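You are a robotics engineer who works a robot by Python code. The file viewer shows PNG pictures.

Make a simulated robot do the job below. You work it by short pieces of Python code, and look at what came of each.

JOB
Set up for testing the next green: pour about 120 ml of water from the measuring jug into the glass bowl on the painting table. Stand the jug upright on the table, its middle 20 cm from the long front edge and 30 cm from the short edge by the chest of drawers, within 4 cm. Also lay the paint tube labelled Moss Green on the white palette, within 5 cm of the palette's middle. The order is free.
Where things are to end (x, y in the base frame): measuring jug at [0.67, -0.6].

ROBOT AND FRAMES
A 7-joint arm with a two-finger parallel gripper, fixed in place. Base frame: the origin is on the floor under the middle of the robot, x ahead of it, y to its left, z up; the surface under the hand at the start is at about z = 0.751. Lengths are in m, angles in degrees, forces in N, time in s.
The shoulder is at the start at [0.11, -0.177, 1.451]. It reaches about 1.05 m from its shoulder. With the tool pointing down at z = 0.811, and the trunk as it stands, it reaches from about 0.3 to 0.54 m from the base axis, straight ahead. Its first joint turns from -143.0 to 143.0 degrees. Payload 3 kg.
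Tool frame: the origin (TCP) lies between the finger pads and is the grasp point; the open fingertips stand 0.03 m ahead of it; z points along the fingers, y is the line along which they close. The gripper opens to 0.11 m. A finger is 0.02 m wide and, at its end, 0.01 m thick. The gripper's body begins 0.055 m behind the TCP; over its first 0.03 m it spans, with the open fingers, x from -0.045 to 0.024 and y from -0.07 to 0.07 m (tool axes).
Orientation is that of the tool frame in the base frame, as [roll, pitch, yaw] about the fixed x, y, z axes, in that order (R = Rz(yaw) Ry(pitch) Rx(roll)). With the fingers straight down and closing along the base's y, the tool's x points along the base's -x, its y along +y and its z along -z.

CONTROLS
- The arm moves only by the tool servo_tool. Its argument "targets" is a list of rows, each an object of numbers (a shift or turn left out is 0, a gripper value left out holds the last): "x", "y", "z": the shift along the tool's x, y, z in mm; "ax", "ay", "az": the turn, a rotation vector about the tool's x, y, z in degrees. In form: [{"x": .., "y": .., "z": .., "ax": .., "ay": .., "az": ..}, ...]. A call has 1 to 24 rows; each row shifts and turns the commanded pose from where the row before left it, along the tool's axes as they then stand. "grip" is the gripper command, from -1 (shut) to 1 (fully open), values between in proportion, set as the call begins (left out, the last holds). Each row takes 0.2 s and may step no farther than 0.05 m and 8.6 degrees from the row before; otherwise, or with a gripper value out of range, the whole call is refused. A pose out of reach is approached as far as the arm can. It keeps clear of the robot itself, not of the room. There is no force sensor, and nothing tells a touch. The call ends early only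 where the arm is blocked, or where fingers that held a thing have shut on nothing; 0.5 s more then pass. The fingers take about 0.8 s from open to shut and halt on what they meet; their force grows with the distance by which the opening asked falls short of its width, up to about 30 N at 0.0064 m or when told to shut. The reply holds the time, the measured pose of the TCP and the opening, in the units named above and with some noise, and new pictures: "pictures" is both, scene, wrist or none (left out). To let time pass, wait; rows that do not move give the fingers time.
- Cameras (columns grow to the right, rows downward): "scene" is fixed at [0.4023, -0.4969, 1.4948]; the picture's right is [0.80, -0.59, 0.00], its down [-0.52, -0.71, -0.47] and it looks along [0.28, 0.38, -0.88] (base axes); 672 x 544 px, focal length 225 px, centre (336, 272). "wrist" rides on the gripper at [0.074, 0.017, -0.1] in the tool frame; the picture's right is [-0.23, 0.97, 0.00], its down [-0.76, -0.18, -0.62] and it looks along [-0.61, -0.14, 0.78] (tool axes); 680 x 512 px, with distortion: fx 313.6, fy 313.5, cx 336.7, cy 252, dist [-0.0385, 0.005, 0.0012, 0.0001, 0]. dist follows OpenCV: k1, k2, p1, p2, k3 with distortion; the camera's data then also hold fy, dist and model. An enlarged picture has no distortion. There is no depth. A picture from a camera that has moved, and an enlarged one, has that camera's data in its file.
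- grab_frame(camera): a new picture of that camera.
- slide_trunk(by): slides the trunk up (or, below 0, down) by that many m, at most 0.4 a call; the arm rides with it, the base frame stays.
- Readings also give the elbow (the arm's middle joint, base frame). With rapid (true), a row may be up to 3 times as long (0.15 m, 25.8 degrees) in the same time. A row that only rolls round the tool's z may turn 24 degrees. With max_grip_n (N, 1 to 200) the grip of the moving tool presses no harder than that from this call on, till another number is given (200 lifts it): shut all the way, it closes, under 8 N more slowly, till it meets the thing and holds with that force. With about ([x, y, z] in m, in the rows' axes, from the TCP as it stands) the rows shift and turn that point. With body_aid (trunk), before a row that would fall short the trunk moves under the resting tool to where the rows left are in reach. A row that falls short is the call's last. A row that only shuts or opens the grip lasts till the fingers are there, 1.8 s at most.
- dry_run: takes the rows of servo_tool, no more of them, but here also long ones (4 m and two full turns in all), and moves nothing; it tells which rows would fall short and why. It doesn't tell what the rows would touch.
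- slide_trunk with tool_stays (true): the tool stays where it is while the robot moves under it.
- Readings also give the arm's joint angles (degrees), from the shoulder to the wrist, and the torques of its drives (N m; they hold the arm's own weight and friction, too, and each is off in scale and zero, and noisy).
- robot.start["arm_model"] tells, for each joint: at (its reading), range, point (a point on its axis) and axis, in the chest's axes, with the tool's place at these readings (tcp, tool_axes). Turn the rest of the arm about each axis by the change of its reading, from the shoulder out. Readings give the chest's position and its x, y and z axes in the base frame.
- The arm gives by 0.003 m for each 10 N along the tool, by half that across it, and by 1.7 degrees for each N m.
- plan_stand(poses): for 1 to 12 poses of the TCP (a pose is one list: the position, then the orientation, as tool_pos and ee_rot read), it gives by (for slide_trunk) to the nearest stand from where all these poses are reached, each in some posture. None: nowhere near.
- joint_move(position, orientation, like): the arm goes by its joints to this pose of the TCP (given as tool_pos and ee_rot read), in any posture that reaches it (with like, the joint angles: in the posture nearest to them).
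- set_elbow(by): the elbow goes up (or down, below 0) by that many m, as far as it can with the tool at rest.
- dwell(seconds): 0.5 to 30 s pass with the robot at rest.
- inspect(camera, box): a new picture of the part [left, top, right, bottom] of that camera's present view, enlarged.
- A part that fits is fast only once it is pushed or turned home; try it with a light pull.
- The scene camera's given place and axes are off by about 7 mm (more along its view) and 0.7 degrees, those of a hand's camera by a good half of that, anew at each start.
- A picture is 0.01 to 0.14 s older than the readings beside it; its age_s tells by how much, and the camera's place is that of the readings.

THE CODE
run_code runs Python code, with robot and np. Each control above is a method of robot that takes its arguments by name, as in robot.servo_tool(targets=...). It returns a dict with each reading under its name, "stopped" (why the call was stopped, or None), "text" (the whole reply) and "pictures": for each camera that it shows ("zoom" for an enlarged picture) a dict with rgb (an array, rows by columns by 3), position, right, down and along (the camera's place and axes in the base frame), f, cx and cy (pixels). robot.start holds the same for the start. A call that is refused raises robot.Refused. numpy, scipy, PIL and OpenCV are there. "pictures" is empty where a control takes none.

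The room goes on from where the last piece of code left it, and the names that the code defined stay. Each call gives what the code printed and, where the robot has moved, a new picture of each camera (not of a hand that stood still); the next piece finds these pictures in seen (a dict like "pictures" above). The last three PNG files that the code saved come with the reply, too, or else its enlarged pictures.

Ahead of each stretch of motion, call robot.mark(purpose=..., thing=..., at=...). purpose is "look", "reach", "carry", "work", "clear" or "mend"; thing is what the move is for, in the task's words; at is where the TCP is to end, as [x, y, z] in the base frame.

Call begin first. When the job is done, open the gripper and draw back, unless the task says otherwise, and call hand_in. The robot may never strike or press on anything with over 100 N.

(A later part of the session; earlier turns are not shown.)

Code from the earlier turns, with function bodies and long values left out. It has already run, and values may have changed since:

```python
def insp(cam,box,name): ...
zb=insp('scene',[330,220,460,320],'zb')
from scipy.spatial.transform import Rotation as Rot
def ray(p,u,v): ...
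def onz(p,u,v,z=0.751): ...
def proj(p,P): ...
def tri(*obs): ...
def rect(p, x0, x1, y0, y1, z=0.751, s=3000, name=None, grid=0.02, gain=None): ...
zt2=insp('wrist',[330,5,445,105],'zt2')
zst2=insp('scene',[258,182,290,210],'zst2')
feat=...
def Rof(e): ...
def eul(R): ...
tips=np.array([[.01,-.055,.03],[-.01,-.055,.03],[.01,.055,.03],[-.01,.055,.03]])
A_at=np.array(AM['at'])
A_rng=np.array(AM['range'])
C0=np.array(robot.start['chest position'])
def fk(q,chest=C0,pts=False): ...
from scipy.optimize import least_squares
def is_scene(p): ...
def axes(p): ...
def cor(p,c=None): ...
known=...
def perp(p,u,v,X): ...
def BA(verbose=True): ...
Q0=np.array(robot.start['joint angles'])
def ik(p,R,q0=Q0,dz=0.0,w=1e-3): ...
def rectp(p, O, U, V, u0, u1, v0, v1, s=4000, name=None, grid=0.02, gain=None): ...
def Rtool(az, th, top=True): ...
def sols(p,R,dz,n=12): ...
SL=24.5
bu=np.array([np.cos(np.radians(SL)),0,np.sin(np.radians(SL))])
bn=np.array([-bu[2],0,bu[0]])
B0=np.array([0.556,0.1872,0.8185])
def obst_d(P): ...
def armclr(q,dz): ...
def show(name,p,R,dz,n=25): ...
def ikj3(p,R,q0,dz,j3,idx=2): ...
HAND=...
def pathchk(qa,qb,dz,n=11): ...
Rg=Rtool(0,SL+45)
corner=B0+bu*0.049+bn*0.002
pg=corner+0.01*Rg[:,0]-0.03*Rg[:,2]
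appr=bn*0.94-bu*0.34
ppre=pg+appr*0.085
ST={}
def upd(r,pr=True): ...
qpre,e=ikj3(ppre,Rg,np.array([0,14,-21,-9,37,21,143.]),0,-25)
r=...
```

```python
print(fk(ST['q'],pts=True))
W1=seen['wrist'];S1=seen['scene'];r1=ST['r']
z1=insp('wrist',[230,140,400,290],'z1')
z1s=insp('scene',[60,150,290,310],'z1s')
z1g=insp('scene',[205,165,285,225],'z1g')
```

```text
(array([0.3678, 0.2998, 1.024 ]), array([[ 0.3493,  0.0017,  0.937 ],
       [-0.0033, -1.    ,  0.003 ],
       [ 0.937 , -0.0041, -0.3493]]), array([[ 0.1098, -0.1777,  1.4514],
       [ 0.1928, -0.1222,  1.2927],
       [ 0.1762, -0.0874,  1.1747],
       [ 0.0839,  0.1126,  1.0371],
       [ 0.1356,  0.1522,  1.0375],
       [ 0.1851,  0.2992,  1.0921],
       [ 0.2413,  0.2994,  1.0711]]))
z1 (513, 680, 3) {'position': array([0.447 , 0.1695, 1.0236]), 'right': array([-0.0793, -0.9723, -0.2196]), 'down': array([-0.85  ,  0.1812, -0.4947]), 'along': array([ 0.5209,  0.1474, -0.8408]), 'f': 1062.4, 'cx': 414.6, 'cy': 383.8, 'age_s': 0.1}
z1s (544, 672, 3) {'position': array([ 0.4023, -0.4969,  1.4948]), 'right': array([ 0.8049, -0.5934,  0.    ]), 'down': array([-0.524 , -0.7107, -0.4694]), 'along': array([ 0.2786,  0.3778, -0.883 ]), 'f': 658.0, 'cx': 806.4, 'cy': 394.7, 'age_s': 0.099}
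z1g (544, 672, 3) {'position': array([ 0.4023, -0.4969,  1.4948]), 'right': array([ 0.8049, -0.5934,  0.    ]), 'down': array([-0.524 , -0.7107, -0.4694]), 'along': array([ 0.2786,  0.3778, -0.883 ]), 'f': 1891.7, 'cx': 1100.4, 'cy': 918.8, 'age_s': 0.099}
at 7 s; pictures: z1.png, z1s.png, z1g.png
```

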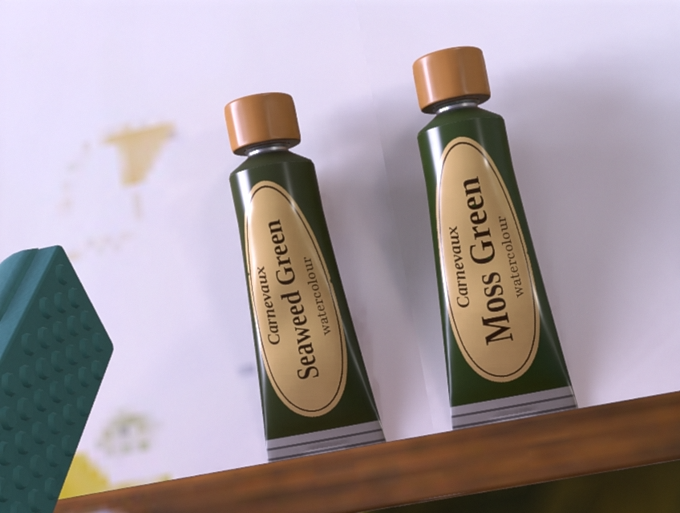

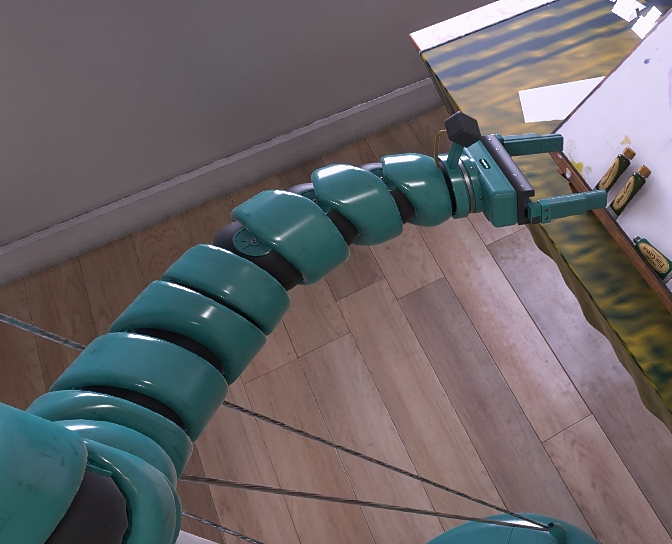

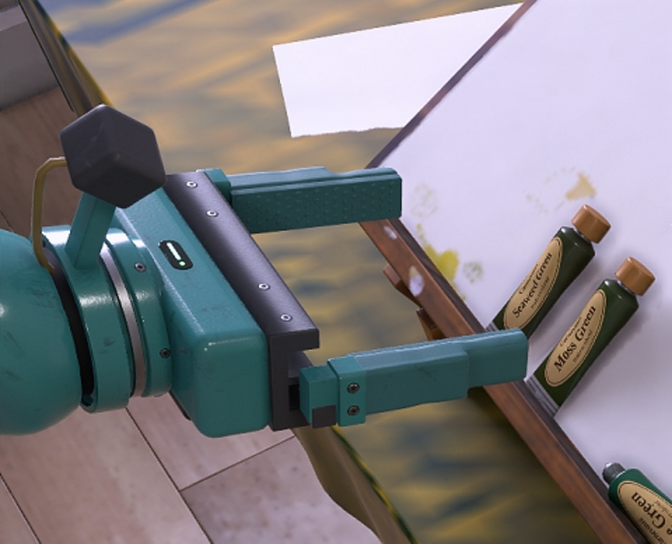

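```python
SG=0.0652
def rx(a): c,s=np.cos(a),np.sin(a);return np.array([[1,0,0],[0,c,-s],[0,s,c]])
def ry(a): c,s=np.cos(a),np.sin(a);return np.array([[c,0,s],[0,1,0],[-s,0,c]])
def rz(a): c,s=np.cos(a),np.sin(a);return np.array([[c,-s,0],[s,c,0],[0,0,1]])
CH=[(0,rz,-1,0.085)]+[(1,ry,-1,SG)]*3+[(2,rx,-1,SG)]*2+[(3,ry,-1,SG)]*4+[(4,rz,-1,0.059)]+[(5,ry,-1,SG)]*2+[(5,ry,-1,0.06),(6,rz,-1,0.135)]
SH=np.array([0.1095,-0.1775,1.4515])-C0
RT=np.diag([-1.,1,-1])
def fk(q,chest=C0,pts=False):
    a=np.radians(q);R=np.eye(3);p=chest+SH;J=[]
    for i,f,s,L in CH:
        J.append(p);R=R@f(s*a[i]);p=p-R[:,2]*L
    if pts: return p,R@RT,np.array(J)
    return p,R@RT
RAD=np.array([.08,.08,.075,.075,.07,.07,.07,.065,.065,.06,.06,.06,.055,.05,.045])
def armclr(q,dz):
    J=fk(q,C0+[0,0,dz],True)[2];d=obst_d(J)-RAD
    return round(d.min(),3),int(d.argmin())
for q,rr in ((A_at,robot.start),(ST['q'],r1)):
    p,R,J=fk(q,pts=True);print(p,rr['tool_pos'],eul(R),rr['ee_rot'],J[9],rr['elbow'])
def show(name,p,R,dz,n=20):
    print(name,p,dz)
    A=sols(p,R,dz,n);S=[s for s in A if s[0]<0.001 and s[1]<0.3]
    if not S: print('   none',A[0])
    last=None
    for e,a,q in sorted(S,key=lambda s:(round(s[2][4]/90),s[2][2])):
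        if last is None or np.abs(q-last).max()>12: print('  ',q.round(0),armclr(q,dz),fk(q,C0+[0,0,dz],True)[2][9].round(2));last=q
for th in (35,45):
    for dz in (-0.2,-0.3,-0.38):
        Rp=Rtool(-2,th);pp=np.array([0.928,-0.315,0.757])+0.01*Rp[:,0]-0.03*Rp[:,2]
        show('pal %d'%th,pp,Rp,dz,14)
```

```text
[0.6074 0.1506 1.1582] [0.6093, 0.1499, 1.156] [179.9908   0.0563 179.9745] [-180.0, -0.2, 180.0] [ 0.4801 -0.0263  1.3784] [0.4799, -0.0271, 1.3781]
[0.5154 0.1869 0.9198] [0.5159, 0.1867, 0.9209] [-179.366   -69.5488   -0.491 ] [-179.0, -69.6, -0.9] [0.1142 0.0682 1.0111] [0.1169, 0.0689, 1.011]
pal 35 [ 0.919  -0.3147  0.7873] -0.2
   none (np.float64(0.0025375225380355423), np.float64(0.2546223047718012), array([ 11.0364,  28.1638,   0.2051,  -0.5871,   7.3479, -15.8295, 167.3068]))
pal 35 [ 0.919  -0.3147  0.7873] -0.3
   [ 17.  35.  -4.  -7.   8. -15. 169.] (np.float64(0.065), 14) [ 0.58 -0.28  1.04]
   [ 12.  27.  -0.   6.   6. -24. 171.] (np.float64(0.065), 14) [ 0.57 -0.27  0.96]
   [  4.  35.   5.  -7.   7. -15. 164.] (np.float64(0.065), 14) [ 0.58 -0.26  1.04]
pal 35 [ 0.919  -0.3147  0.7873] -0.38
   [ -6.  33.  12.   2.   7. -23. 163.] (np.float64(0.065), 14) [ 0.58 -0.25  0.96]
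pal 45 [ 0.9139 -0.3145  0.7853] -0.2
   [  15.   33.   -2.  -11. -150.    4.  -35.] (np.float64(0.04), 14) [ 0.58 -0.28  1.08]
   [   2.   21.    7.    8. -164.   18.  -14.] (np.float64(0.04), 14) [ 0.54 -0.26  0.95]
   [ 28.  22. -11.   7.  -3. -17. 172.] (np.float64(0.04), 14) [ 0.53 -0.28  0.95]
   [  1.  33.   9. -10.  33.  -6. 135.] (np.float64(0.04), 14) [ 0.57 -0.26  1.07]
   [-12.  23.  16.   4.  26. -16. 157.] (np.float64(0.04), 14) [ 0.54 -0.25  0.97]
pal 45 [ 0.9139 -0.3145  0.7853] -0.3
   [   1.   23.    9.   12. -164.   24.  -11.] (np.float64(0.04), 14) [ 0.54 -0.26  0.89]
   [ -25.   32.   25.   -2. -160.   15.  -35.] (np.float64(0.04), 14) [ 0.55 -0.23  0.99]
   [ 37.  37. -19. -10.  20.  -7. 171.] (np.float64(0.04), 14) [ 0.55 -0.29  1.05]
   [ 24.  23.  -9.  12.  -1. -23. 172.] (np.float64(0.04), 14) [ 0.54 -0.27  0.89]
   [-12.  24.  17.   9.  23. -22. 164.] (np.float64(0.04), 14) [ 0.54 -0.25  0.91]
   [-21.  35.  24.  -6.  15. -11. 143.] (np.float64(0.04), 14) [ 0.56 -0.24  1.02]
pal 45 [ 0.9139 -0.3145  0.7853] -0.38
   [  -2.   25.   11.   12. -164.   27.  -11.] (np.float64(0.022), 8) [ 0.55 -0.26  0.87]
   [ -17.   27.   21.    8. -159.   24.  -18.] (np.float64(0.024), 8) [ 0.55 -0.24  0.89]
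   [ 14.  24.  -1.  13.   6. -27. 172.] (np.float64(0.018), 7) [ 0.55 -0.27  0.86]
at 7 s; pictures: none, as the robot has not moved
```

```python
feat['moss_cap'].append((z1,452,80));feat['sea_cap'].append((z1,263,124))
feat['moss_lab_bot'].append((z1,502,383))
feat['moss_lab_top']=[(zt2,265,366),(zst2,381,291),(z1,461,137)]
feat['spot1'].append((z1,124,436));feat['spot2'].append((z1,134,147))
feat['purple'].append((W1,161,100))
T1=ST['p']+tips@ST['R'].T
print(proj(cor(z1g),T1))
known+= [(z1g,402,176,T1[0],0.0015),(z1g,402,217,T1[1],0.0015)]
CAL=BA()
def F(n): return tri(*[(cor(p),u,v) for p,u,v in feat[n]])[0]
for n in ('moss_cap','sea_cap','moss_lab_bot','moss_lab_top','moss_crimpL','moss_crimpR','spot1','spot2','purple','blk','greyspot','yel','paperC','ledgeB'):
    X=F(n)-B0;print(n,round(X@bu,4),round(X[1],4),round(X@bn,4))
rectp(cor(z1),B0+bn*0.009,[0,-1,0],bu,-0.08,0.04,-0.01,0.10,s=6000,name='t1',grid=0.01)
```

```text
[[403.2079 174.2614]
 [402.8081 214.3216]
 [520.6774 322.2493]
 [518.1328 361.6594]]
cost 15.80810000531054 scene [-0.0055 -0.0028 -0.0083] [ 0.1346 -0.3493 -0.3701] wrist [-0.0048  0.0005 -0.0021] [-0.3697 -0.2036  0.0775]
moss_cap [0.6204 0.1892 0.8622] [0.0002 0.0002 0.0001]
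sea_cap [0.6207 0.2326 0.8618] [0.0001 0.0002 0.0001]
moss_lab_bot [0.5645 0.1903 0.8255] [0.0005 0.0003 0.0004]
moss_crimpL [0.5573 0.2036 0.8198] [0.0001 0.0001]
moss_crimpR [0.5576 0.1754 0.8197] [0.0002 0.0002]
spot1 [0.5699 0.2809 0.8237] [0.0003 0.0002 0.0002]
spot2 [0.6321 0.268  0.8525] [0.0005 0.0007 0.0006]
capTable [ 0.519  -0.1367  0.7607] [0.0002 0.0002]
brushtip [ 0.7596 -0.4031  0.7589] [0.0013 0.0013]
red [ 0.868  -0.3915  0.7539] [0.0004 0.0004]
palc [ 0.8423 -0.4149  0.7596] [0.001 0.001]
blk [0.8407 0.1802 0.9507] [0.0004 0.0004]
greyspot [ 0.7194 -0.1486  0.8931] [0.0007 0.0007]
yel [ 0.6276 -0.1567  0.8506] [0.0001 0.0001]
rose [ 0.6334 -0.3427  0.7492] [0.0004 0.0004]
pine [0.5601 0.1195 0.8357] [0.0001 0.0001]
purple [0.7211 0.3473 0.8937] [0.0005 0.0003 0.0003]
pencil [1.0318 0.7687 0.7513] [0.0008 0.0008]
ledgeF [ 0.5374 -0.1421  0.8321] [0.0002 0.0002]
ledgeB [ 0.5485 -0.1419  0.8374] [0.0002 0.0002]
paperC [ 0.5579 -0.1732  0.8191] [0. 0.]
moss_lab_top [0.6035 0.1887 0.863 ] [0.0005 0.0006 0.0007]
[-0.0004 -0.0001 -0.0001]
[ 0.0002 -0.0002  0.0002]
[-0.0003 -0.0006 -0.0004]
[ 0.0004 -0.0008  0.    ]
[ 0.0005 -0.      0.0002]
[ 0.0009 -0.0001  0.0004]
[ 0.0003 -0.0004 -0.0005]
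[ 0.0002 -0.0002 -0.0002]
[array([ 0.4775, -0.8903,  0.749 ]), array([ 1.3883, -0.8904,  0.749 ]), array([1.3905, 0.8687, 0.749 ])]
moss_cap 0.0768 0.002 0.013
sea_cap 0.0769 0.0454 0.0126
moss_lab_bot 0.0106 0.0031 0.0029
moss_lab_top 0.0617 0.0015 0.0208
moss_crimpL 0.0017 0.0164 0.0007
moss_crimpR 0.0019 -0.0118 0.0005
spot1 0.0149 0.0937 -0.001
spot2 0.0834 0.0808 -0.0006
purple 0.1814 0.1601 -0.0001
blk 0.3139 -0.007 0.0022
greyspot 0.1797 -0.3358 0.0001
yel 0.0785 -0.3439 -0.0005
paperC 0.0019 -0.3604 -0.0003
ledgeB 0.001 -0.3291 0.0203
at 7 s; pictures: t1.png
```

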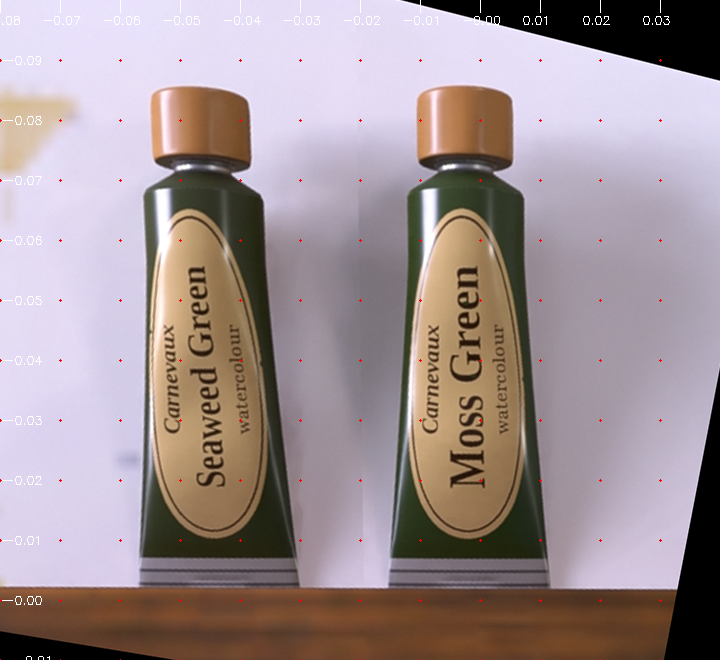

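```python
def to_rows(poses,p=None,R=None):
    p=ST['p'] if p is None else p;R=ST['R'] if R is None else R;rows=[]
    for pn,Rn in poses:
        d=R.T@(pn-p)*1000;a=np.degrees(Rot.from_matrix(R.T@Rn).as_rotvec())
        rows.append(dict(zip(('x','y','z','ax','ay','az'),[float(v) for v in (*d,*a)])));p,R=pn,Rn
    return rows
def ease(n,a=0.3):
    t=(np.arange(n)+.5)/n;v=np.minimum(1,np.minimum(t,1-t)/a);return np.cumsum(v)/v.sum()
def line(p1,R1,n,p=None,R=None,a=0.3):
    p=ST['p'] if p is None else p;R=ST['R'] if R is None else R
    rv=Rot.from_matrix(R.T@R1).as_rotvec()
    return [(p+(p1-p)*s,R@Rot.from_rotvec(rv*s).as_matrix()) for s in ease(n,a)]
def go(poses,pr=True,**k):
    rows=to_rows(poses)
    for i in range(0,len(rows),24):
        r=upd(robot.servo_tool(targets=rows[i:i+24],**k),pr and i+24>=len(rows))
        if r['stopped']: print('STOP',r['text']);break
    print('err',(ST['p']-poses[-1][0]).round(4),np.degrees(Rot.from_matrix(poses[-1][1].T@ST['R']).as_rotvec()).round(2))
    return r
corner=B0+[0,0.0023,0]+bu*0.051+bn*0.0015
pg=corner+0.01*Rg[:,0]-0.03*Rg[:,2]
print(robot.dry_run(targets=to_rows(line(pg,Rg,8)))['text'])
r=go(line(pg+appr*0.026,Rg,7),grip=-0.4)
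z2=insp('wrist',[250,90,430,270],'z2')
z2g=insp('scene',[235,172,295,222],'z2g')
```

```text
every row is in reach
stopped: None
time_s: 9.9
tool_pos: [0.5584, 0.1901, 0.8805]
ee_rot: [179.1, -69.6, 0.7]
finger_gap: 0.0332
joint angles: [-27.5, 2.8, -24.1, 18.0, 68.4, 14.4, 72.7]
joint torques: [-0.59, 11.2, -8.38, 4.99, -1.18, -0.65, -0.13]
elbow: [0.1622, 0.0641, 0.9855]
joints allow a turn about the tool's z of: [100.0, -260.0]
trunk travel left (down, up): [-0.758, 0.132]
chest position: [0.0008, -0.001, 1.3669]
chest axes: [[1.0, 0.0, -0.0007], [0.0, 1.0, 0.0003], [0.0007, -0.0003, 1.0]]
clr (np.float64(0.095), 14)
err [-0.0006  0.0006  0.001 ] [-0.24  0.1  -0.24]
z2 (513, 680, 3) {'position': array([0.489 , 0.1727, 0.984 ]), 'right': array([-0.0818, -0.9748, -0.208 ]), 'down': array([-0.8497,  0.1772, -0.4967]), 'along': array([ 0.521 ,  0.1361, -0.8426]), 'f': 881.4, 'cx': 330.5, 'cy': 462.5, 'age_s': 0.118}
z2g (544, 672, 3) {'position': array([ 0.4023, -0.4969,  1.4948]), 'right': array([ 0.8049, -0.5934,  0.    ]), 'down': array([-0.524 , -0.7107, -0.4694]), 'along': array([ 0.2786,  0.3778, -0.883 ]), 'f': 2450.1, 'cx': 1108.5, 'cy': 1088.0, 'age_s': 0.117}
at 10 s; pictures: scene, wrist, z2.png, z2g.png
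```

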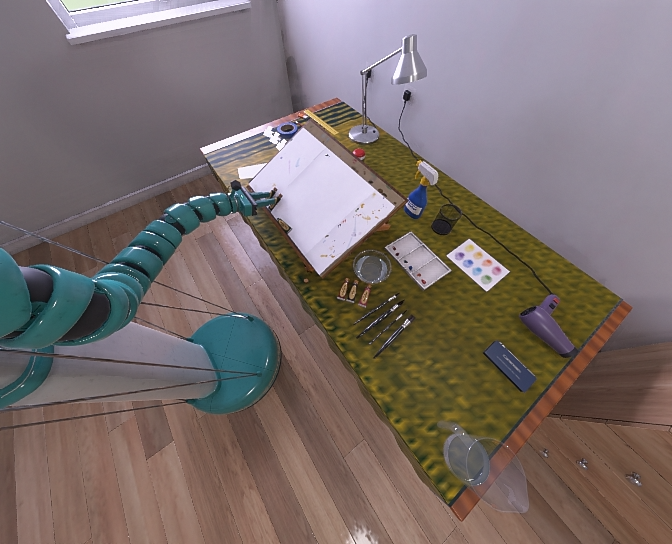

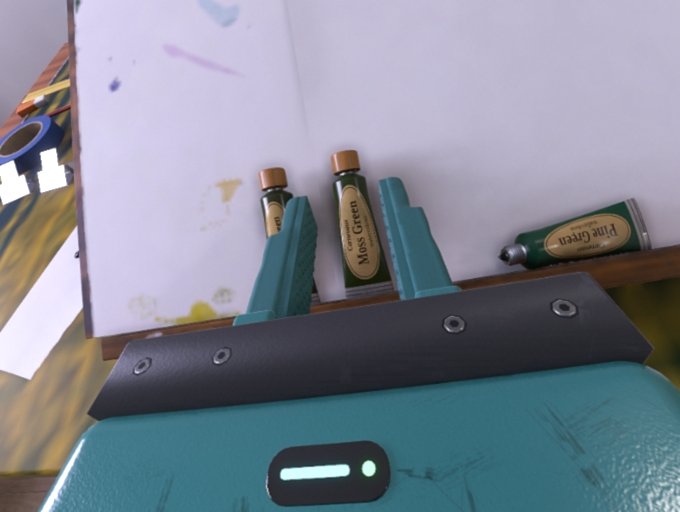

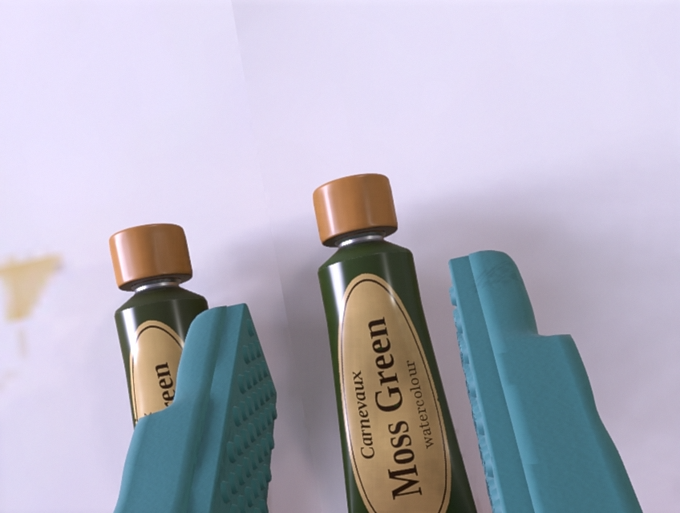

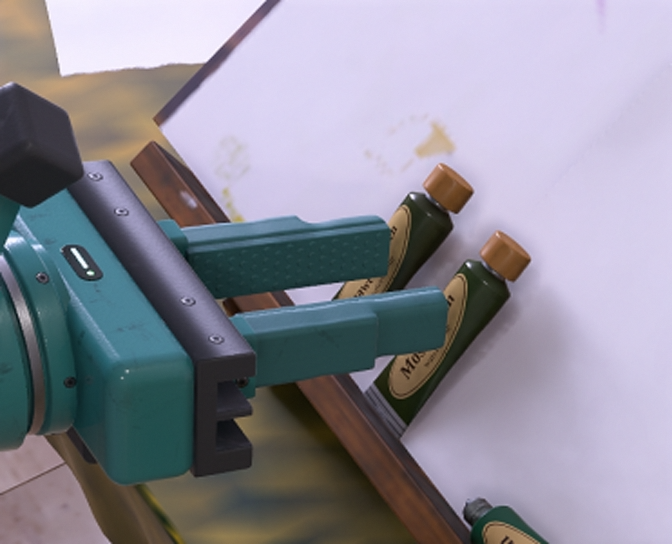

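```python
def bc(X): X=X-B0;return np.array([X@bu,X[1],X@bn])
for n,o in dict(cap=[(z2,356,210),(z2g,505,255)],labtop=[(z2,367,274),(z2g,464,273)],fl_top=[(z2,246,303),(z2g,389,226)],fl_bot=[(z2,277,398),(z2g,388,276)]).items():
    X,e=tri(*[(cor(p),u,v) for p,u,v in o]);print(n,bc(X),e)
print([bc(ST['p']+ST['R']@t) for t in ([.01,-.0166,.03],[-.01,-.0166,.03])])
print(proj(cor(z2),[F('moss_cap'),F('moss_lab_top')]))
```

```text
cap [0.0767 0.001  0.0145] [np.float64(0.000569233468613191), np.float64(0.0005692334686130648)]
labtop [0.0615 0.0007 0.022 ] [np.float64(0.0010517459946087478), np.float64(0.0010517459946087838)]
fl_top [0.054  0.02   0.0427] [np.float64(0.0010101831033152624), np.float64(0.0010101831033154129)]
fl_bot [0.0403 0.0201 0.0274] [np.float64(0.0007843113105319284), np.float64(0.0007843113105318064)]
[array([0.0562, 0.0194, 0.0412]), array([0.0421, 0.0193, 0.0271])]
[[349.9647 211.1487]
 [359.9994 271.0476]]
at 10 s; pictures: none, as the robot has not moved
```

```python
pg2=pg+[0,-0.001,0]+bn*0.0003
r=go(line(pg2,Rg,5),pr=False)
r=upd(robot.servo_tool(targets=[{'x':0}],grip=-1,max_grip_n=14))
z3=insp('wrist',[250,90,430,270],'z3')
z3g=insp('scene',[235,172,295,222],'z3g')
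```

```text
err [ 0.0006 -0.0012 -0.0007] [ 0.38 -0.2  -0.11]
stopped: None
time_s: 12.6
tool_pos: [0.5776, 0.1872, 0.8608]
ee_rot: [179.6, -69.4, 0.7]
finger_gap: 0.0219
joint angles: [-25.2, 3.7, -22.1, 16.5, 70.1, 14.2, 76.2]
joint torques: [-0.64, 11.69, -7.04, 4.08, -1.19, -0.25, -0.05]
elbow: [0.1865, 0.0609, 0.9778]
joints allow a turn about the tool's z of: [100.0, -270.0]
trunk travel left (down, up): [-0.758, 0.132]
chest position: [0.001, -0.001, 1.3669]
chest axes: [[1.0, 0.0, -0.0009], [0.0, 1.0, 0.0003], [0.0009, -0.0003, 1.0]]
clr (np.float64(0.068), 14)
z3 (513, 680, 3) {'position': array([0.5091, 0.1709, 0.9659]), 'right': array([-0.0739, -0.9749, -0.21  ]), 'down': array([-0.8518,  0.1712, -0.4951]), 'along': array([ 0.5187,  0.1423, -0.8431]), 'f': 881.4, 'cx': 330.5, 'cy': 462.5, 'age_s': 0.106}
z3g (544, 672, 3) {'position': array([ 0.4023, -0.4969,  1.4948]), 'right': array([ 0.8049, -0.5934,  0.    ]), 'down': array([-0.524 , -0.7107, -0.4694]), 'along': array([ 0.2786,  0.3778, -0.883 ]), 'f': 2450.1, 'cx': 1108.5, 'cy': 1088.0, 'age_s': 0.106}
at 13 s; pictures: scene, wrist, z3.png, z3g.png
```

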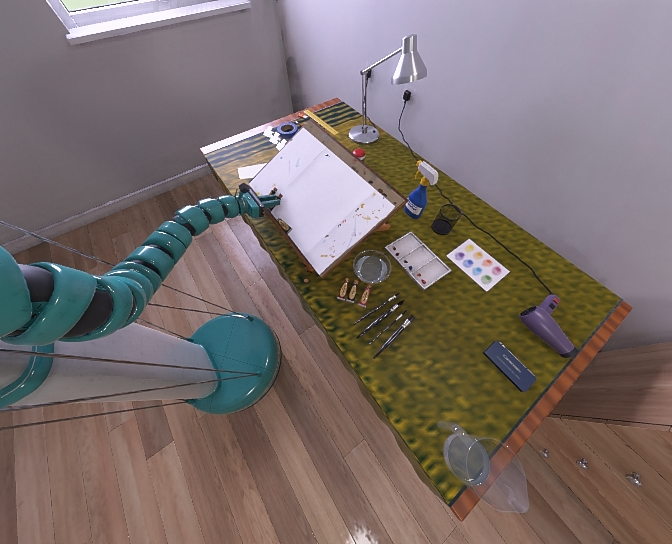

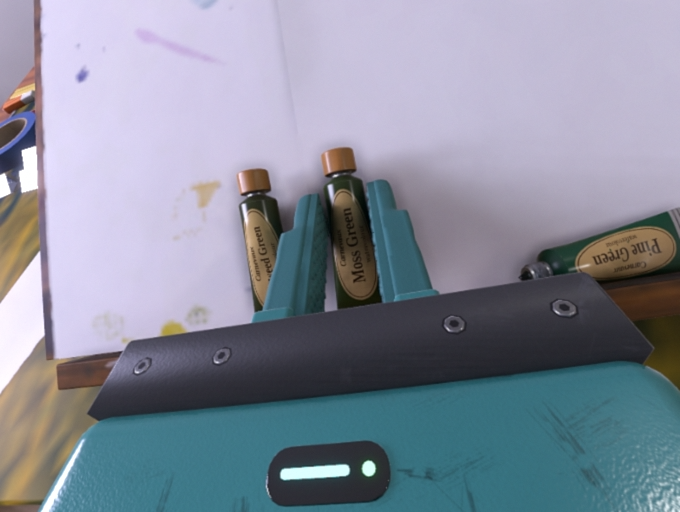

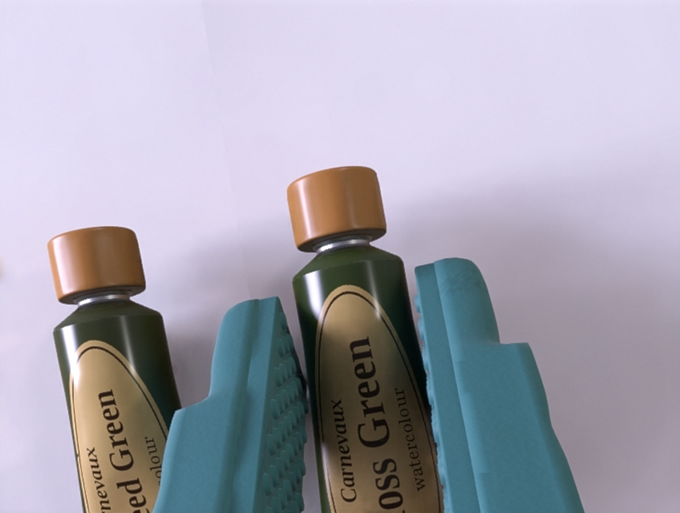

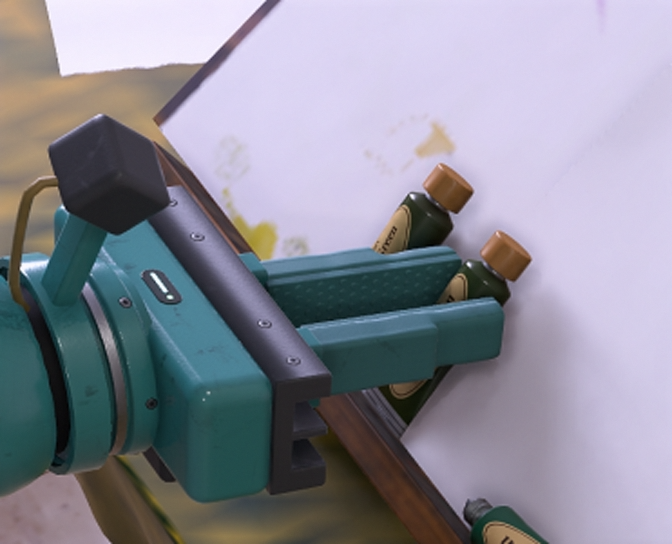

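```python
def track(poses,q=None,dz=None,w=3e-3,pr=True,step=1):
    q=ST['q'] if q is None else q;dz=ST['dz'] if dz is None else dz;out=[]
    for i,(p,R) in enumerate(poses):
        q,e,a=ik(p,R,q,dz,w=w);out.append((q,e,a))
        if pr and (i%step==0 or i==len(poses)-1): print(p.round(3),q.round(0),round(e,4),round(a,1),'arm',armclr(q,dz)[0],'hand',obst_d(p+HAND@R.T).min().round(3))
    return out
zbc=cor(zb)
PC=np.array([onz(zbc,*uv,0.771) for uv in [(286,153),(420,73),(627,272),(486,371)]]);print(PC,PC.mean(0))
Rp=Rtool(-2,45);pp=np.array([0.933,-0.3125,0.758])+0.01*Rp[:,0]-0.03*Rp[:,2]
DZ=-0.19
pab=pp+[0,0,0.03-DZ]
plift=ST['p']+bn*0.07+bu*0.012
L=line(plift,Rg,5);Cc=line(pab,Rp,20,plift,Rg)
o=track(L+Cc,step=2)
print(robot.dry_run(targets=to_rows([L[-1]]+Cc))['text'])
show('above',pab,Rp,0,24)
show('at',pp,Rp,DZ,24)
```

```text
[[ 0.8469 -0.2001  0.771 ]
 [ 0.9833 -0.2052  0.771 ]
 [ 0.9755 -0.4205  0.771 ]
 [ 0.8371 -0.4155  0.771 ]] [ 0.9107 -0.3103  0.771 ]
[0.576 0.187 0.867] [-25.   4. -22.  17.  71.  14.  75.] 0.0 0.0 arm 0.072 hand 0.008
[0.566 0.187 0.905] [-29.   3. -25.  19.  74.  14.  65.] 0.0 0.0 arm 0.106 hand 0.046
[0.559 0.187 0.929] [-31.   3. -26.  21.  75.  15.  59.] 0.0 0.0 arm 0.13 hand 0.071
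[0.568 0.175 0.931] [-30.   3. -26.  21.  78.  14.  55.] 0.0 0.0 arm 0.128 hand 0.069
[0.594 0.14  0.937] [-26.   2. -27.  23.  88.  13.  41.] 0.0 0.0 arm 0.123 hand 0.063
[0.637 0.08  0.946] [-18.   2. -28.  25. 107.  13.  17.] 0.0 0.0 arm 0.123 hand 0.053
[0.688 0.009 0.957] [ -7.   3. -28.  25. 125.  15.  -4.] 0.0 0.0 arm 0.135 hand 0.041
[ 0.739 -0.062  0.968] [  6.   5. -28.  24. 135.  17. -15.] 0.0 0.0 arm 0.129 hand 0.029
[ 0.791 -0.134  0.979] [ 20.   8. -27.  22. 141.  20. -17.] 0.0 0.0 arm 0.121 hand 0.017
[ 0.842 -0.205  0.99 ] [ 31.  12. -25.  17. 149.  21. -13.] 0.0 0.0 arm 0.114 hand 0.005
[ 0.885 -0.264  0.999] [ 36.  17. -21.  12. 160.  20.  -7.] 0.0 0.0 arm 0.123 hand 0.01
[ 0.91  -0.3    1.004] [ 44.  24. -23.   3. 164.  15.   3.] 0.0038 0.9 arm 0.137 hand 0.046
[ 0.919 -0.312  1.006] [ 43.  24. -22.   3. 164.  15.   4.] 0.0095 2.2 arm 0.141 hand 0.059
would fall short: row 19, 20, 21 (row 19: joint 5 at its end (1 is at the shoulder); short by 0.008 m and 0.0 degrees; another posture of the arm reaches the last pose; with body_aid the robot looks for a place from which the rows are in reach)
above [ 0.9189 -0.312   1.0063] 0
   [  24.   33.  -10.  -10. -162.    5.  -17.] (np.float64(0.144), 14) [ 0.57 -0.28  1.29]
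   [   1.   22.    7.    8. -164.   19.  -14.] (np.float64(0.144), 14) [ 0.54 -0.26  1.16]
   [  -3.   33.   11.  -10. -152.    6.  -41.] (np.float64(0.144), 14) [ 0.58 -0.26  1.28]
   [ -12.   24.   16.    5. -155.   17.  -22.] (np.float64(0.144), 14) [ 0.55 -0.24  1.19]
   [ 25.  22.  -9.   8.  -1. -18. 172.] (np.float64(0.144), 14) [ 0.54 -0.28  1.16]
   [ -3.  22.  10.   8.  19. -18. 165.] (np.float64(0.144), 14) [ 0.54 -0.26  1.16]
   [-15.  25.  18.   3.  26. -16. 154.] (np.float64(0.144), 14) [ 0.55 -0.24  1.2 ]
   [-15.  30.  18.  -5.  27. -10. 142.] (np.float64(0.144), 14) [ 0.56 -0.24  1.25]
at [ 0.9189 -0.312   0.7863] -0.19
   [  19.   32.   -6.   -9. -161.    5.  -22.] (np.float64(0.042), 14) [ 0.57 -0.28  1.07]
   [   2.   22.    6.    7. -164.   17.  -15.] (np.float64(0.042), 14) [ 0.54 -0.26  0.96]
   [ -13.   26.   16.   -1. -152.   12.  -31.] (np.float64(0.042), 14) [ 0.56 -0.24  1.01]
   [ 28.  31. -12.  -7.   7.  -7. 172.] (np.float64(0.042), 14) [ 0.56 -0.29  1.05]
   [ 26.  23. -10.   6.  -1. -16. 172.] (np.float64(0.042), 14) [ 0.54 -0.28  0.97]
   [  0.  32.   8.  -8.  30.  -6. 140.] (np.float64(0.042), 14) [ 0.58 -0.26  1.06]
   [ -9.  24.  14.   4.  24. -15. 158.] (np.float64(0.042), 14) [ 0.55 -0.25  0.98]
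   [-11.  29.  15.  -4.  29. -10. 144.] (np.float64(0.042), 14) [ 0.56 -0.24  1.03]
at 13 s; pictures: scene, wrist
```

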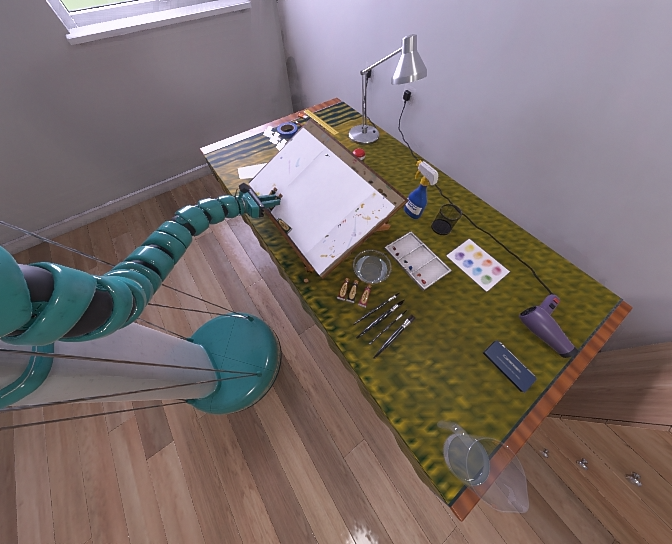

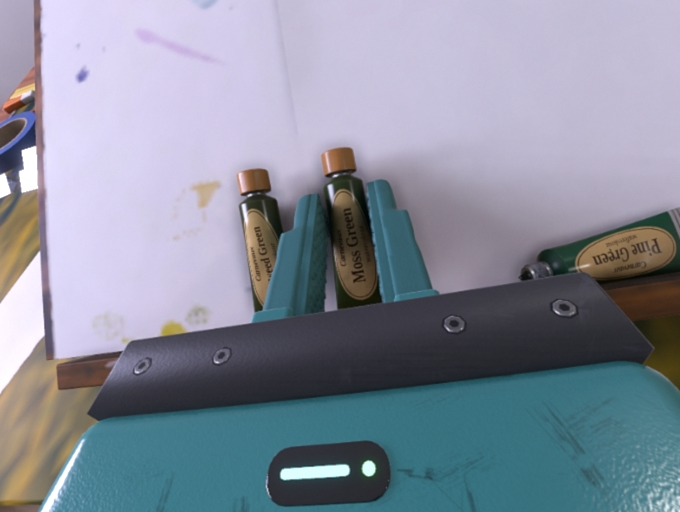

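```python
import time
JUG0=np.array([0.579,-0.812,0.751]);BOWL=np.array([0.736,-0.244]);JEND=np.array([0.672,-0.597,0.751])
LIP=np.array([0.072,0,0.137])
def Rjug(az,tilt): return rz(np.radians(az))@ry(np.radians(tilt))
def mk(th,top,g=np.array([-0.094,0,0.09])):
    Rjt=Rtool(0,th,top)
    return lambda o,Rj:(o+Rj@g,Rj@Rjt)
def seq(th,top,phi,endaz):
    f=mk(th,top);h=np.array([np.cos(np.radians(phi)),np.sin(np.radians(phi)),0])
    P=[f(JUG0,Rjug(-90,0)),f(JUG0+[0,0,.06],Rjug(-90,0))]
    def pour(t):
        lipz=np.interp(t,[0,30,60,80],[0.955,0.93,0.86,0.835]);back=np.interp(t,[0,60,80],[0.05,0.02,0.015])
        lip=np.array([*BOWL,lipz])-h*back;Rj=Rjug(phi,t);return lip-Rj@LIP,Rj
    o1=pour(0)[0]
    for s in np.linspace(0,1,9)[1:]: P.append(f(JUG0+[0,0,.06]+(o1-JUG0-[0,0,.06])*s,Rjug(-90+(phi+90)*s,0)))
    for t in (20,40,60,72,84,60,30,0): P.append(f(*pour(t)))
    for s in np.linspace(0,1,5)[1:]: P.append(f(o1+(JEND-o1)*s,Rjug(phi+(endaz-phi)*s,0)))
    return P
t0=time.time()
half=(A_rng[:,1]-A_rng[:,0])/2
for th in (35,50):
  for top,q0 in ((False,[20,22,15,8,-30,-25,50]),(True,[20,22,15,8,-30,-25,-130]),(True,[30,22,10,8,150,25,45]),(False,[30,22,10,8,150,25,-135])):
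    for phi in (40,80):
      for dz in (-0.1,-0.19):
        o=track(seq(th,top,phi,10),np.array(q0,float),dz,pr=False)
        Q=np.array([a[0] for a in o]);E=np.array([a[1] for a in o])
        print(th,top,q0[4],phi,dz,'err',E.max().round(3),E.argmax(),Q.min(0).round(0),Q.max(0).round(0))
print(time.time()-t0)
```

```text
35 False -30 40 -0.1 err 0.077 17 [ -46.    7.    2.  -12.  -42.  -39. -113.] [ 45.  37.  36.  32.  91. -17.  49.]
35 False -30 40 -0.19 err 0.092 17 [ -46.   12.   12.   -7.  -47.  -39. -101.] [ 47.  37.  36.  33. 101. -23.  44.]
35 False -30 80 -0.1 err 0.007 9 [  15.   10.  -33.  -16.  -47.  -39. -119.] [ 62.  37.  31.  27.  67. -15.  49.]
35 False -30 80 -0.19 err 0.021 21 [   2.   13.  -32.   -8.  -30.  -39. -117.] [ 61.  37.  36.  28.  76. -23.  44.]
35 True -30 40 -0.1 err 0.171 14 [ -16.    4.   17.   11.   -8.  -39. -172.] [  43.   19.   36.   37.  102.  -23. -131.]
35 True -30 40 -0.19 err 0.178 14 [  15.    9.   19.   14.   -7.  -39. -172.] [  47.   21.   36.   37.  112.  -28. -136.]
35 True -30 80 -0.1 err 0.256 10 [   6.    4.   17.   11.   -8.  -39. -172.] [  32.   19.   36.   37.  101.  -23. -131.]
35 True -30 80 -0.19 err 0.25 17 [  12.    9.   19.   14.   -7.  -39. -172.] [  40.   21.   36.   37.  110.  -28. -136.]
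35 True 150 40 -0.1 err 0.084 14 [ 27.   6. -36.  10.  75.  28. -99.] [105.  18.   9.  33. 164.  39.  49.]
35 True 150 40 -0.19 err 0.1 14 [  24.    9.  -36.   15.   65.   33. -105.] [ 98.  21.   9.  35. 164.  39.  43.]
35 True 150 80 -0.1 err 0.073 9 [  27.   10.  -36.    1.  133.   28. -105.] [106.  29.   9.  28. 164.  39.  49.]
35 True 150 80 -0.19 err 0.068 9 [  28.   12.  -36.   -1.  139.   33. -101.] [ 98.  36.   9.  28. 164.  39.  43.]
35 False 150 40 -0.1 err 0.189 11 [ -17.   -6.  -36.  -12.   67.  -21. -172.] [ 97.  37.  14.  37. 164.  39. -91.]
35 False 150 40 -0.19 err 0.213 11 [ -15.   -2.  -36.   -8.   57.  -26. -172.] [104.  37.  15.  37. 164.  39. -71.]
35 False 150 80 -0.1 err 0.135 6 [  13.    2.  -33.  -16.  -47.  -39. -172.] [ 62.  37.  31.  30. 164.  35. -66.]
35 False 150 80 -0.19 err 0.179 7 [   2.   -0.  -32.   -8.  -30.  -39. -172.] [ 61.  37.  36.  33. 164.  39. -71.]
50 False -30 40 -0.1 err 0.082 16 [ -43.    4.   16.  -15.  -33.  -39. -133.] [ 51.  37.  36.  34.  89. -19.  59.]
50 False -30 40 -0.19 err 0.091 17 [ -45.    8.   14.  -10.  -42.  -39. -115.] [ 56.  37.  36.  36. 102. -23.  51.]
50 False -30 80 -0.1 err 0.026 9 [  13.    7.  -32.  -17.  -35.  -39. -133.] [ 60.  36.  27.  29.  75. -16.  59.]
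50 False -30 80 -0.19 err 0.024 21 [  11.   10.  -31.  -10.  -16.  -39. -121.] [ 66.  37.  36.  31.  77. -23.  51.]
50 True -30 40 -0.1 err 0.134 14 [  -5.    2.   16.   13.  -19.  -39. -172.] [  47.   16.   36.   37.  101.  -16. -121.]
50 True -30 40 -0.19 err 0.147 14 [  12.    7.   17.   16.  -16.  -39. -172.] [  53.   17.   36.   36.  111.  -22. -129.]
50 True -30 80 -0.1 err 0.266 17 [   7.    2.   16.   13.  -19.  -39. -172.] [  36.   16.   36.   37.  103.  -16. -121.]
50 True -30 80 -0.19 err 0.246 9 [  12.    7.   15.   16.  -16.  -39. -172.] [  47.   19.   36.   37.  111.  -22. -129.]
50 True 150 40 -0.1 err 0.069 9 [ 21.   3. -36.  14.  88.  25. -98.] [106.  16.  11.  35. 164.  39.  57.]
50 True 150 40 -0.19 err 0.13 10 [-45.   7. -36.  -8. 131.  14. -95.] [ 77.  37.  36.  37. 164.  39.  48.]
50 True 150 80 -0.1 err 0.09 9 [  21.    6.  -36.    4.  145.   25. -108.] [106.  29.  11.  29. 164.  39.  57.]
50 True 150 80 -0.19 err 0.09 9 [  22.    9.  -36.    1.  154.   30. -102.] [ 95.  37.  11.  32. 164.  39.  48.]
50 False 150 40 -0.1 err 0.189 16 [ -14.   -7.  -36.  -15.   93.  -22. -172.] [  99.   37.   12.   37.  164.   39. -123.]
50 False 150 40 -0.19 err 0.2 11 [ -12.   -5.  -36.  -11.   76.  -26. -172.] [107.  37.  12.  37. 164.  39. -98.]
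50 False 150 80 -0.1 err 0.13 6 [  17.    0.  -32.  -17.  -35.  -39. -172.] [ 60.  36.  27.  31. 164.  29. -71.]
50 False 150 80 -0.19 err 0.172 7 [  11.   -1.  -31.  -10.  -15.  -39. -172.] [ 66.  37.  36.  34. 164.  34. -73.]
23.764102458953857
at 13 s; pictures: none, as the robot has not moved
```

```python
plift=ST['p']+bn*0.09+bu*0.025
ql=track(line(plift,Rg,5),pr=False)[-1][0]
for q0,j3 in (([0,24,10,4,24,-15,158.],10),([0,31,10,-7,30,-8,140.],10),([-10,28,15,-3,29,-11,145.],15)):
    qb,e=ikj3(pab,Rp,np.array(q0),0,j3);print(qb.round(1),e);pathchk(ql,qb,0)
```

```text
[ -2.5  22.3  10.    7.8  18.7 -18.5 164.7] 3.3988714035674157e-15
0.0 [0.563 0.187 0.952] [ 0.94 -0.   -0.35] hand 0.091 (np.float64(0.147), 14)
0.1 [0.617 0.209 1.012] [ 0.99  0.09 -0.11] hand 0.123 (np.float64(0.153), 14)
0.2 [0.661 0.228 1.058] [0.98 0.2  0.07] hand 0.144 (np.float64(0.164), 14)
0.3 [0.702 0.239 1.084] [0.93 0.32 0.17] hand 0.144 (np.float64(0.162), 12)
0.4 [0.746 0.236 1.09 ] [0.88 0.44 0.18] hand 0.131 (np.float64(0.151), 14)
0.5 [0.795 0.212 1.08 ] [0.85 0.51 0.1 ] hand 0.107 (np.float64(0.129), 14)
0.6 [0.848 0.158 1.06 ] [ 0.85  0.53 -0.04] hand 0.076 (np.float64(0.106), 14)
0.7 [0.897 0.074 1.037] [ 0.86  0.47 -0.22] hand 0.036 (np.float64(0.088), 14)
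0.8 [ 0.931 -0.039  1.019] [ 0.85  0.34 -0.4 ] hand 0.009 (np.float64(0.078), 14)
0.9 [ 0.941 -0.172  1.008] [ 0.81  0.16 -0.57] hand 0.021 (np.float64(0.083), 14)
1.0 [ 0.919 -0.312  1.006] [ 0.71 -0.02 -0.71] hand 0.059 (np.float64(0.144), 14)
[ -1.7  33.3  10.   -9.8  28.2  -6.3 139.2] 1.8332764938947805e-11
0.0 [0.563 0.187 0.952] [ 0.94 -0.   -0.35] hand 0.091 (np.float64(0.147), 14)
0.1 [0.613 0.239 0.997] [ 0.98  0.11 -0.16] hand 0.113 (np.float64(0.146), 14)
0.2 [0.663 0.274 1.024] [ 0.98  0.22 -0.03] hand 0.119 (np.float64(0.144), 14)
0.3 [0.72  0.284 1.032] [0.95 0.31 0.03] hand 0.099 (np.float64(0.131), 14)
0.4 [0.786 0.265 1.028] [0.93 0.36 0.01] hand 0.065 (np.float64(0.102), 14)
0.5 [0.856 0.212 1.019] [ 0.93  0.36 -0.07] hand 0.023 (np.float64(0.073), 14)
0.6 [0.919 0.125 1.01 ] [ 0.93  0.31 -0.18] hand 0.0 (np.float64(0.053), 14)
0.7 [0.964 0.014 1.005] [ 0.92  0.21 -0.31] hand 0.0 (np.float64(0.046), 14)
0.8 [ 0.979 -0.107  1.004] [ 0.89  0.1  -0.45] hand 0.0 (np.float64(0.053), 14)
0.9 [ 0.963 -0.222  1.005] [ 0.81  0.01 -0.59] hand 0.02 (np.float64(0.078), 14)
1.0 [ 0.919 -0.312  1.006] [ 0.71 -0.02 -0.71] hand 0.059 (np.float64(0.144), 14)
[ -9.1  32.2  15.   -7.7  26.8  -8.1 139.5] 4.012639109905981e-10
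0.0 [0.563 0.187 0.952] [ 0.94 -0.   -0.35] hand 0.091 (np.float64(0.147), 14)
0.1 [0.612 0.238 0.998] [ 0.98  0.11 -0.15] hand 0.115 (np.float64(0.146), 14)
0.2 [0.66  0.273 1.025] [ 0.97  0.23 -0.01] hand 0.121 (np.float64(0.143), 14)
0.3 [0.716 0.284 1.034] [0.94 0.32 0.05] hand 0.099 (np.float64(0.131), 14)
0.4 [0.782 0.266 1.03 ] [0.92 0.38 0.03] hand 0.065 (np.float64(0.102), 14)
0.5 [0.852 0.213 1.022] [ 0.92  0.39 -0.05] hand 0.025 (np.float64(0.075), 14)
0.6 [0.917 0.127 1.015] [ 0.93  0.33 -0.17] hand 0.0 (np.float64(0.056), 14)
0.7 [0.964 0.015 1.012] [ 0.93  0.22 -0.3 ] hand 0.0 (np.float64(0.051), 14)
0.8 [ 0.98  -0.108  1.011] [ 0.89  0.1  -0.44] hand 0.002 (np.float64(0.059), 14)
0.9 [ 0.964 -0.223  1.01 ] [ 0.81  0.01 -0.58] hand 0.024 (np.float64(0.082), 14)
1.0 [ 0.919 -0.312  1.006] [ 0.71 -0.02 -0.71] hand 0.059 (np.float64(0.144), 14)
at 13 s; pictures: none, as the robot has not moved
```

```python
from scipy.special import comb
def bez(C,s):
    C=np.array(C,float);n=len(C)-1;return sum(comb(n,i)*s**i*(1-s)**(n-i)*C[i] for i in range(n+1))
def bezeven(C,ss):
    t=np.linspace(0,1,300);P=np.array([bez(C,a) for a in t]);L=np.r_[0,np.cumsum(np.linalg.norm(np.diff(P[:,:3],axis=0),axis=1))]
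    return [bez(C,np.interp(s*L[-1],L,t)) for s in ss],L[-1]
plift=ST['p']+bn*0.05+bu*0.010
ql=track(line(plift,Rg,4),pr=False)[-1][0]
Cb=[plift,plift+[0,-0.03,0.06],[0.63,-0.37,1.01],pab]
Pts,Ln=bezeven(Cb,np.linspace(0,1,21)[1:]);print(Ln)
q=ql.copy();poses=[]
for i,p in enumerate(Pts):
    s=(i+1)/20
    j5=np.interp(s,[0,.5,1],[ql[4],60,20]);j3=np.interp(s,[0,.5,1],[ql[2],-18,6])
    Rd=Rtool(-2*s,np.interp(s,[0,.5,1],[69.5,75,45]));wo=np.interp(s,[0,.2,.7,1],[.3,.03,.03,.3]);qq=q.copy()
    def r(q):
        pp_,RR=fk(q);return np.r_[pp_-p,wo*Rot.from_matrix(Rd.T@RR).as_rotvec(),0.002*(q[4]-j5)*(s<1),0.0004*(q[2]-j3),0.003*(q-qq)/half]
    q=least_squares(r,q,bounds=(A_rng[:,0],A_rng[:,1]),x_scale=half).x
    pp_,RR=fk(q);poses.append((pp_,RR));print(pp_.round(3),RR[:,2].round(2),q.round(0),obst_d(pp_+HAND@RR.T).min().round(3))
poses[-1]=(pab,Rp)
print(robot.dry_run(targets=to_rows([(plift,Rg)]+poses))['text'])
for az in (2,5,8,12):
    Rq=Rtool(az,45);ps=[(p,Rtool(az*(i+1)/20,69.5-24.5*(i+1)/20)) for i,p in enumerate(Pts)]
    print(az,robot.dry_run(targets=to_rows([(plift,Rg)]+ps+[(pab-[0,0,.03],Rq)]))['text'])
```

```text
0.6969928266367239
[0.569 0.159 0.93 ] [ 0.94 -0.   -0.34] [-27.   1. -28.  22.  73.  12.  56.] 0.068
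[0.573 0.127 0.941] [ 0.94 -0.01 -0.33] [-23.  -0. -32.  23.  71.   9.  48.] 0.076
[0.579 0.094 0.95 ] [ 0.95 -0.02 -0.31] [-19.  -2. -35.  24.  70.   6.  42.] 0.081
[0.586 0.06  0.957] [ 0.97 -0.09 -0.22] [-22.  -2. -30.  25.  68.   7.  53.] 0.084
[0.594 0.027 0.963] [ 0.98 -0.11 -0.17] [-19.  -2. -30.  26.  67.   5.  53.] 0.086
[ 0.603 -0.006  0.969] [ 0.98 -0.13 -0.13] [-15.  -3. -30.  26.  66.   4.  55.] 0.088
[ 0.614 -0.039  0.974] [ 0.99 -0.15 -0.08] [-10.  -4. -29.  27.  64.   1.  57.] 0.089
[ 0.625 -0.072  0.979] [ 0.99 -0.15 -0.02] [ -4.  -4. -28.  27.  63.  -1.  62.] 0.09
[ 0.638 -0.104  0.983] [ 0.99 -0.14  0.03] [  3.  -4. -26.  27.  61.  -3.  68.] 0.09
[ 0.652 -0.136  0.987] [ 0.99 -0.1   0.07] [  9.  -4. -23.  27.  60.  -5.  76.] 0.087
[ 0.668 -0.166  0.99 ] [ 1.   -0.01  0.09] [ 15.  -3. -18.  27.  56.  -8.  91.] 0.085
[ 0.686 -0.196  0.994] [0.98 0.18 0.01] [ 19.  -1.  -8.  27.  51. -12. 119.] 0.091
[ 0.706 -0.225  0.997] [ 0.94  0.28 -0.2 ] [ 18.   2.   2.  28.  47. -17. 147.] 0.088
[ 0.729 -0.251  1.   ] [ 0.9   0.25 -0.36] [ 16.   5.   6.  27.  43. -20. 161.] 0.078
[ 0.755 -0.275  1.002] [ 0.87  0.14 -0.47] [  9.   7.  12.  26.  38. -21. 172.] 0.063
[ 0.784 -0.295  1.004] [ 0.84  0.08 -0.53] [  8.   9.  11.  24.  34. -22. 172.] 0.06
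[ 0.817 -0.309  1.005] [ 0.81  0.03 -0.58] [  5.  12.  11.  21.  30. -22. 172.] 0.062
[ 0.85  -0.316  1.006] [ 0.78 -0.01 -0.63] [  0.  15.  13.  18.  27. -22. 172.] 0.064
[ 0.884 -0.316  1.007] [ 0.74 -0.02 -0.67] [ -3.  18.  12.  14.  24. -21. 169.] 0.062
[ 0.919 -0.312  1.006] [ 0.71 -0.02 -0.71] [  3.  22.   6.   9.  15. -19. 167.] 0.059
every row is in reach
2 would fall short: row 20, 21, 22 (row 20: joint 5 at its end (1 is at the shoulder); short by 0.003 m and 0.0 degrees; another posture of the arm reaches the last pose; with body_aid the robot looks for a place from which the rows are in reach)
5 would fall short: row 20, 21, 22 (row 20: joint 5 at its end (1 is at the shoulder); short by 0.014 m and 1.0 degrees; another posture of the arm reaches the last pose; with body_aid the robot looks for a place from which the rows are in reach)
8 would fall short: row 20, 21, 22 (row 20: joint 5 at its end (1 is at the shoulder); short by 0.026 m and 1.0 degrees; another posture of the arm reaches the last pose; with body_aid the robot looks for a place from which the rows are in reach)
12 would fall short: row 19, 20, 21, 22 (row 19: joint 5 at its end (1 is at the shoulder); short by 0.006 m and 0.0 degrees; another posture of the arm reaches the last pose; with body_aid the robot looks for a place from which the rows are in reach)
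at 13 s; pictures: scene, wrist
```

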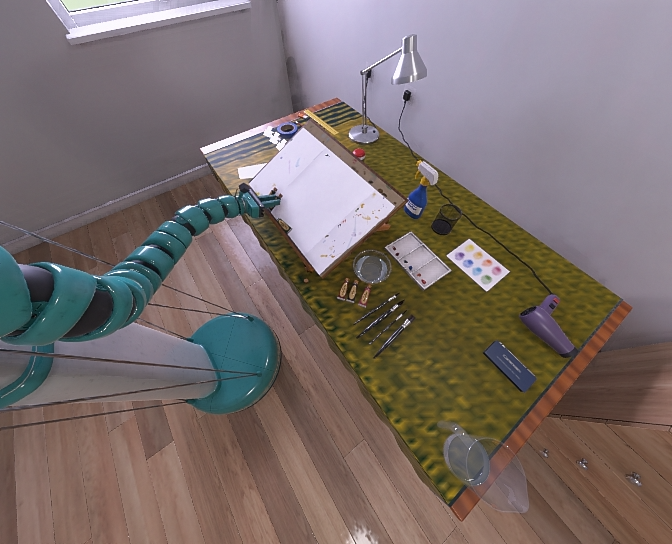

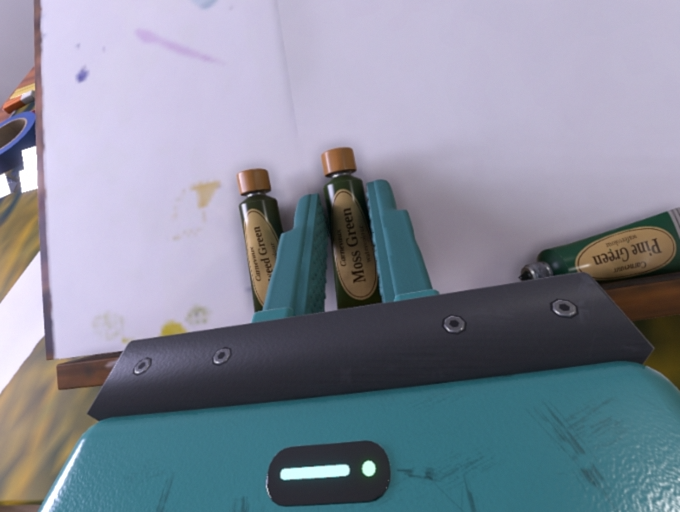

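```python
RV=np.array([np.zeros(3)]+[Rot.from_matrix(Rg.T@R).as_rotvec() for p,R in poses]);sv=np.linspace(0,1,21)
from scipy.ndimage import gaussian_filter1d
lin=sv[:,None]*RV[-1];D=RV-lin;Dx=np.vstack([-D[:0:-1],D,-D[-2::-1]]);RVs=gaussian_filter1d(Dx,1.8,axis=0)[20:41]+lin
ss=ease(24,0.15);Pc,_=bezeven(Cb,ss)
carry=[(p,Rg@Rot.from_rotvec([np.interp(s,sv,RVs[:,k]) for k in range(3)]).as_matrix()) for p,s in zip(Pc,ss)]
def rowmax(rows): return max(np.linalg.norm([r['x'],r['y'],r['z']]) for r in rows),max(np.linalg.norm([r['ax'],r['ay'],r['az']]) for r in rows)
mx=rowmax(to_rows(carry,plift,Rg));print(mx)
t=robot.dry_run(targets=to_rows([(plift,Rg)]+carry[1:]))['text'];print(t)
if t.startswith('every') and mx[1]<8.4:
    robot.mark(purpose='carry',thing='paint tube labelled Moss Green',at=[float(v) for v in pp])
    r=go(line(plift,Rg,4),pr=False);print(r['finger_gap'])
    if 0.017<r['finger_gap']<0.025 and not r['stopped']:
        t=robot.dry_run(targets=to_rows(carry))['text'];print(t)
        if t.startswith('every'): r=go(carry)
```

```text
(np.float64(34.091334322652386), np.float64(6.738364259509216))
every row is in reach
err [ 0.001  -0.0015 -0.0007] [-0.31 -0.2  -0.04]
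0.0219
every row is in reach
stopped: None
time_s: 19.9
tool_pos: [0.9198, -0.3091, 1.0056]
ee_rot: [-179.6, -45.0, -2.0]
finger_gap: 0.0219
joint angles: [26.9, 22.0, -10.9, 8.2, -2.9, -18.5, 172.1]
joint torques: [-0.22, 19.88, -2.81, 8.02, 0.25, 0.51, -0.1]
elbow: [0.5346, -0.2754, 1.162]
joints allow a turn about the tool's z of: [0.0, -350.0]
trunk travel left (down, up): [-0.758, 0.132]
chest position: [0.003, -0.0024, 1.3661]
chest axes: [[1.0, 0.0001, -0.0024], [-0.0001, 1.0, 0.0019], [0.0024, -0.0019, 1.0]]
clr (np.float64(0.144), 14)
err [ 0.0009  0.0029 -0.0007] [ 0.4  0.  -0. ]
at 20 s; pictures: scene, wrist
```

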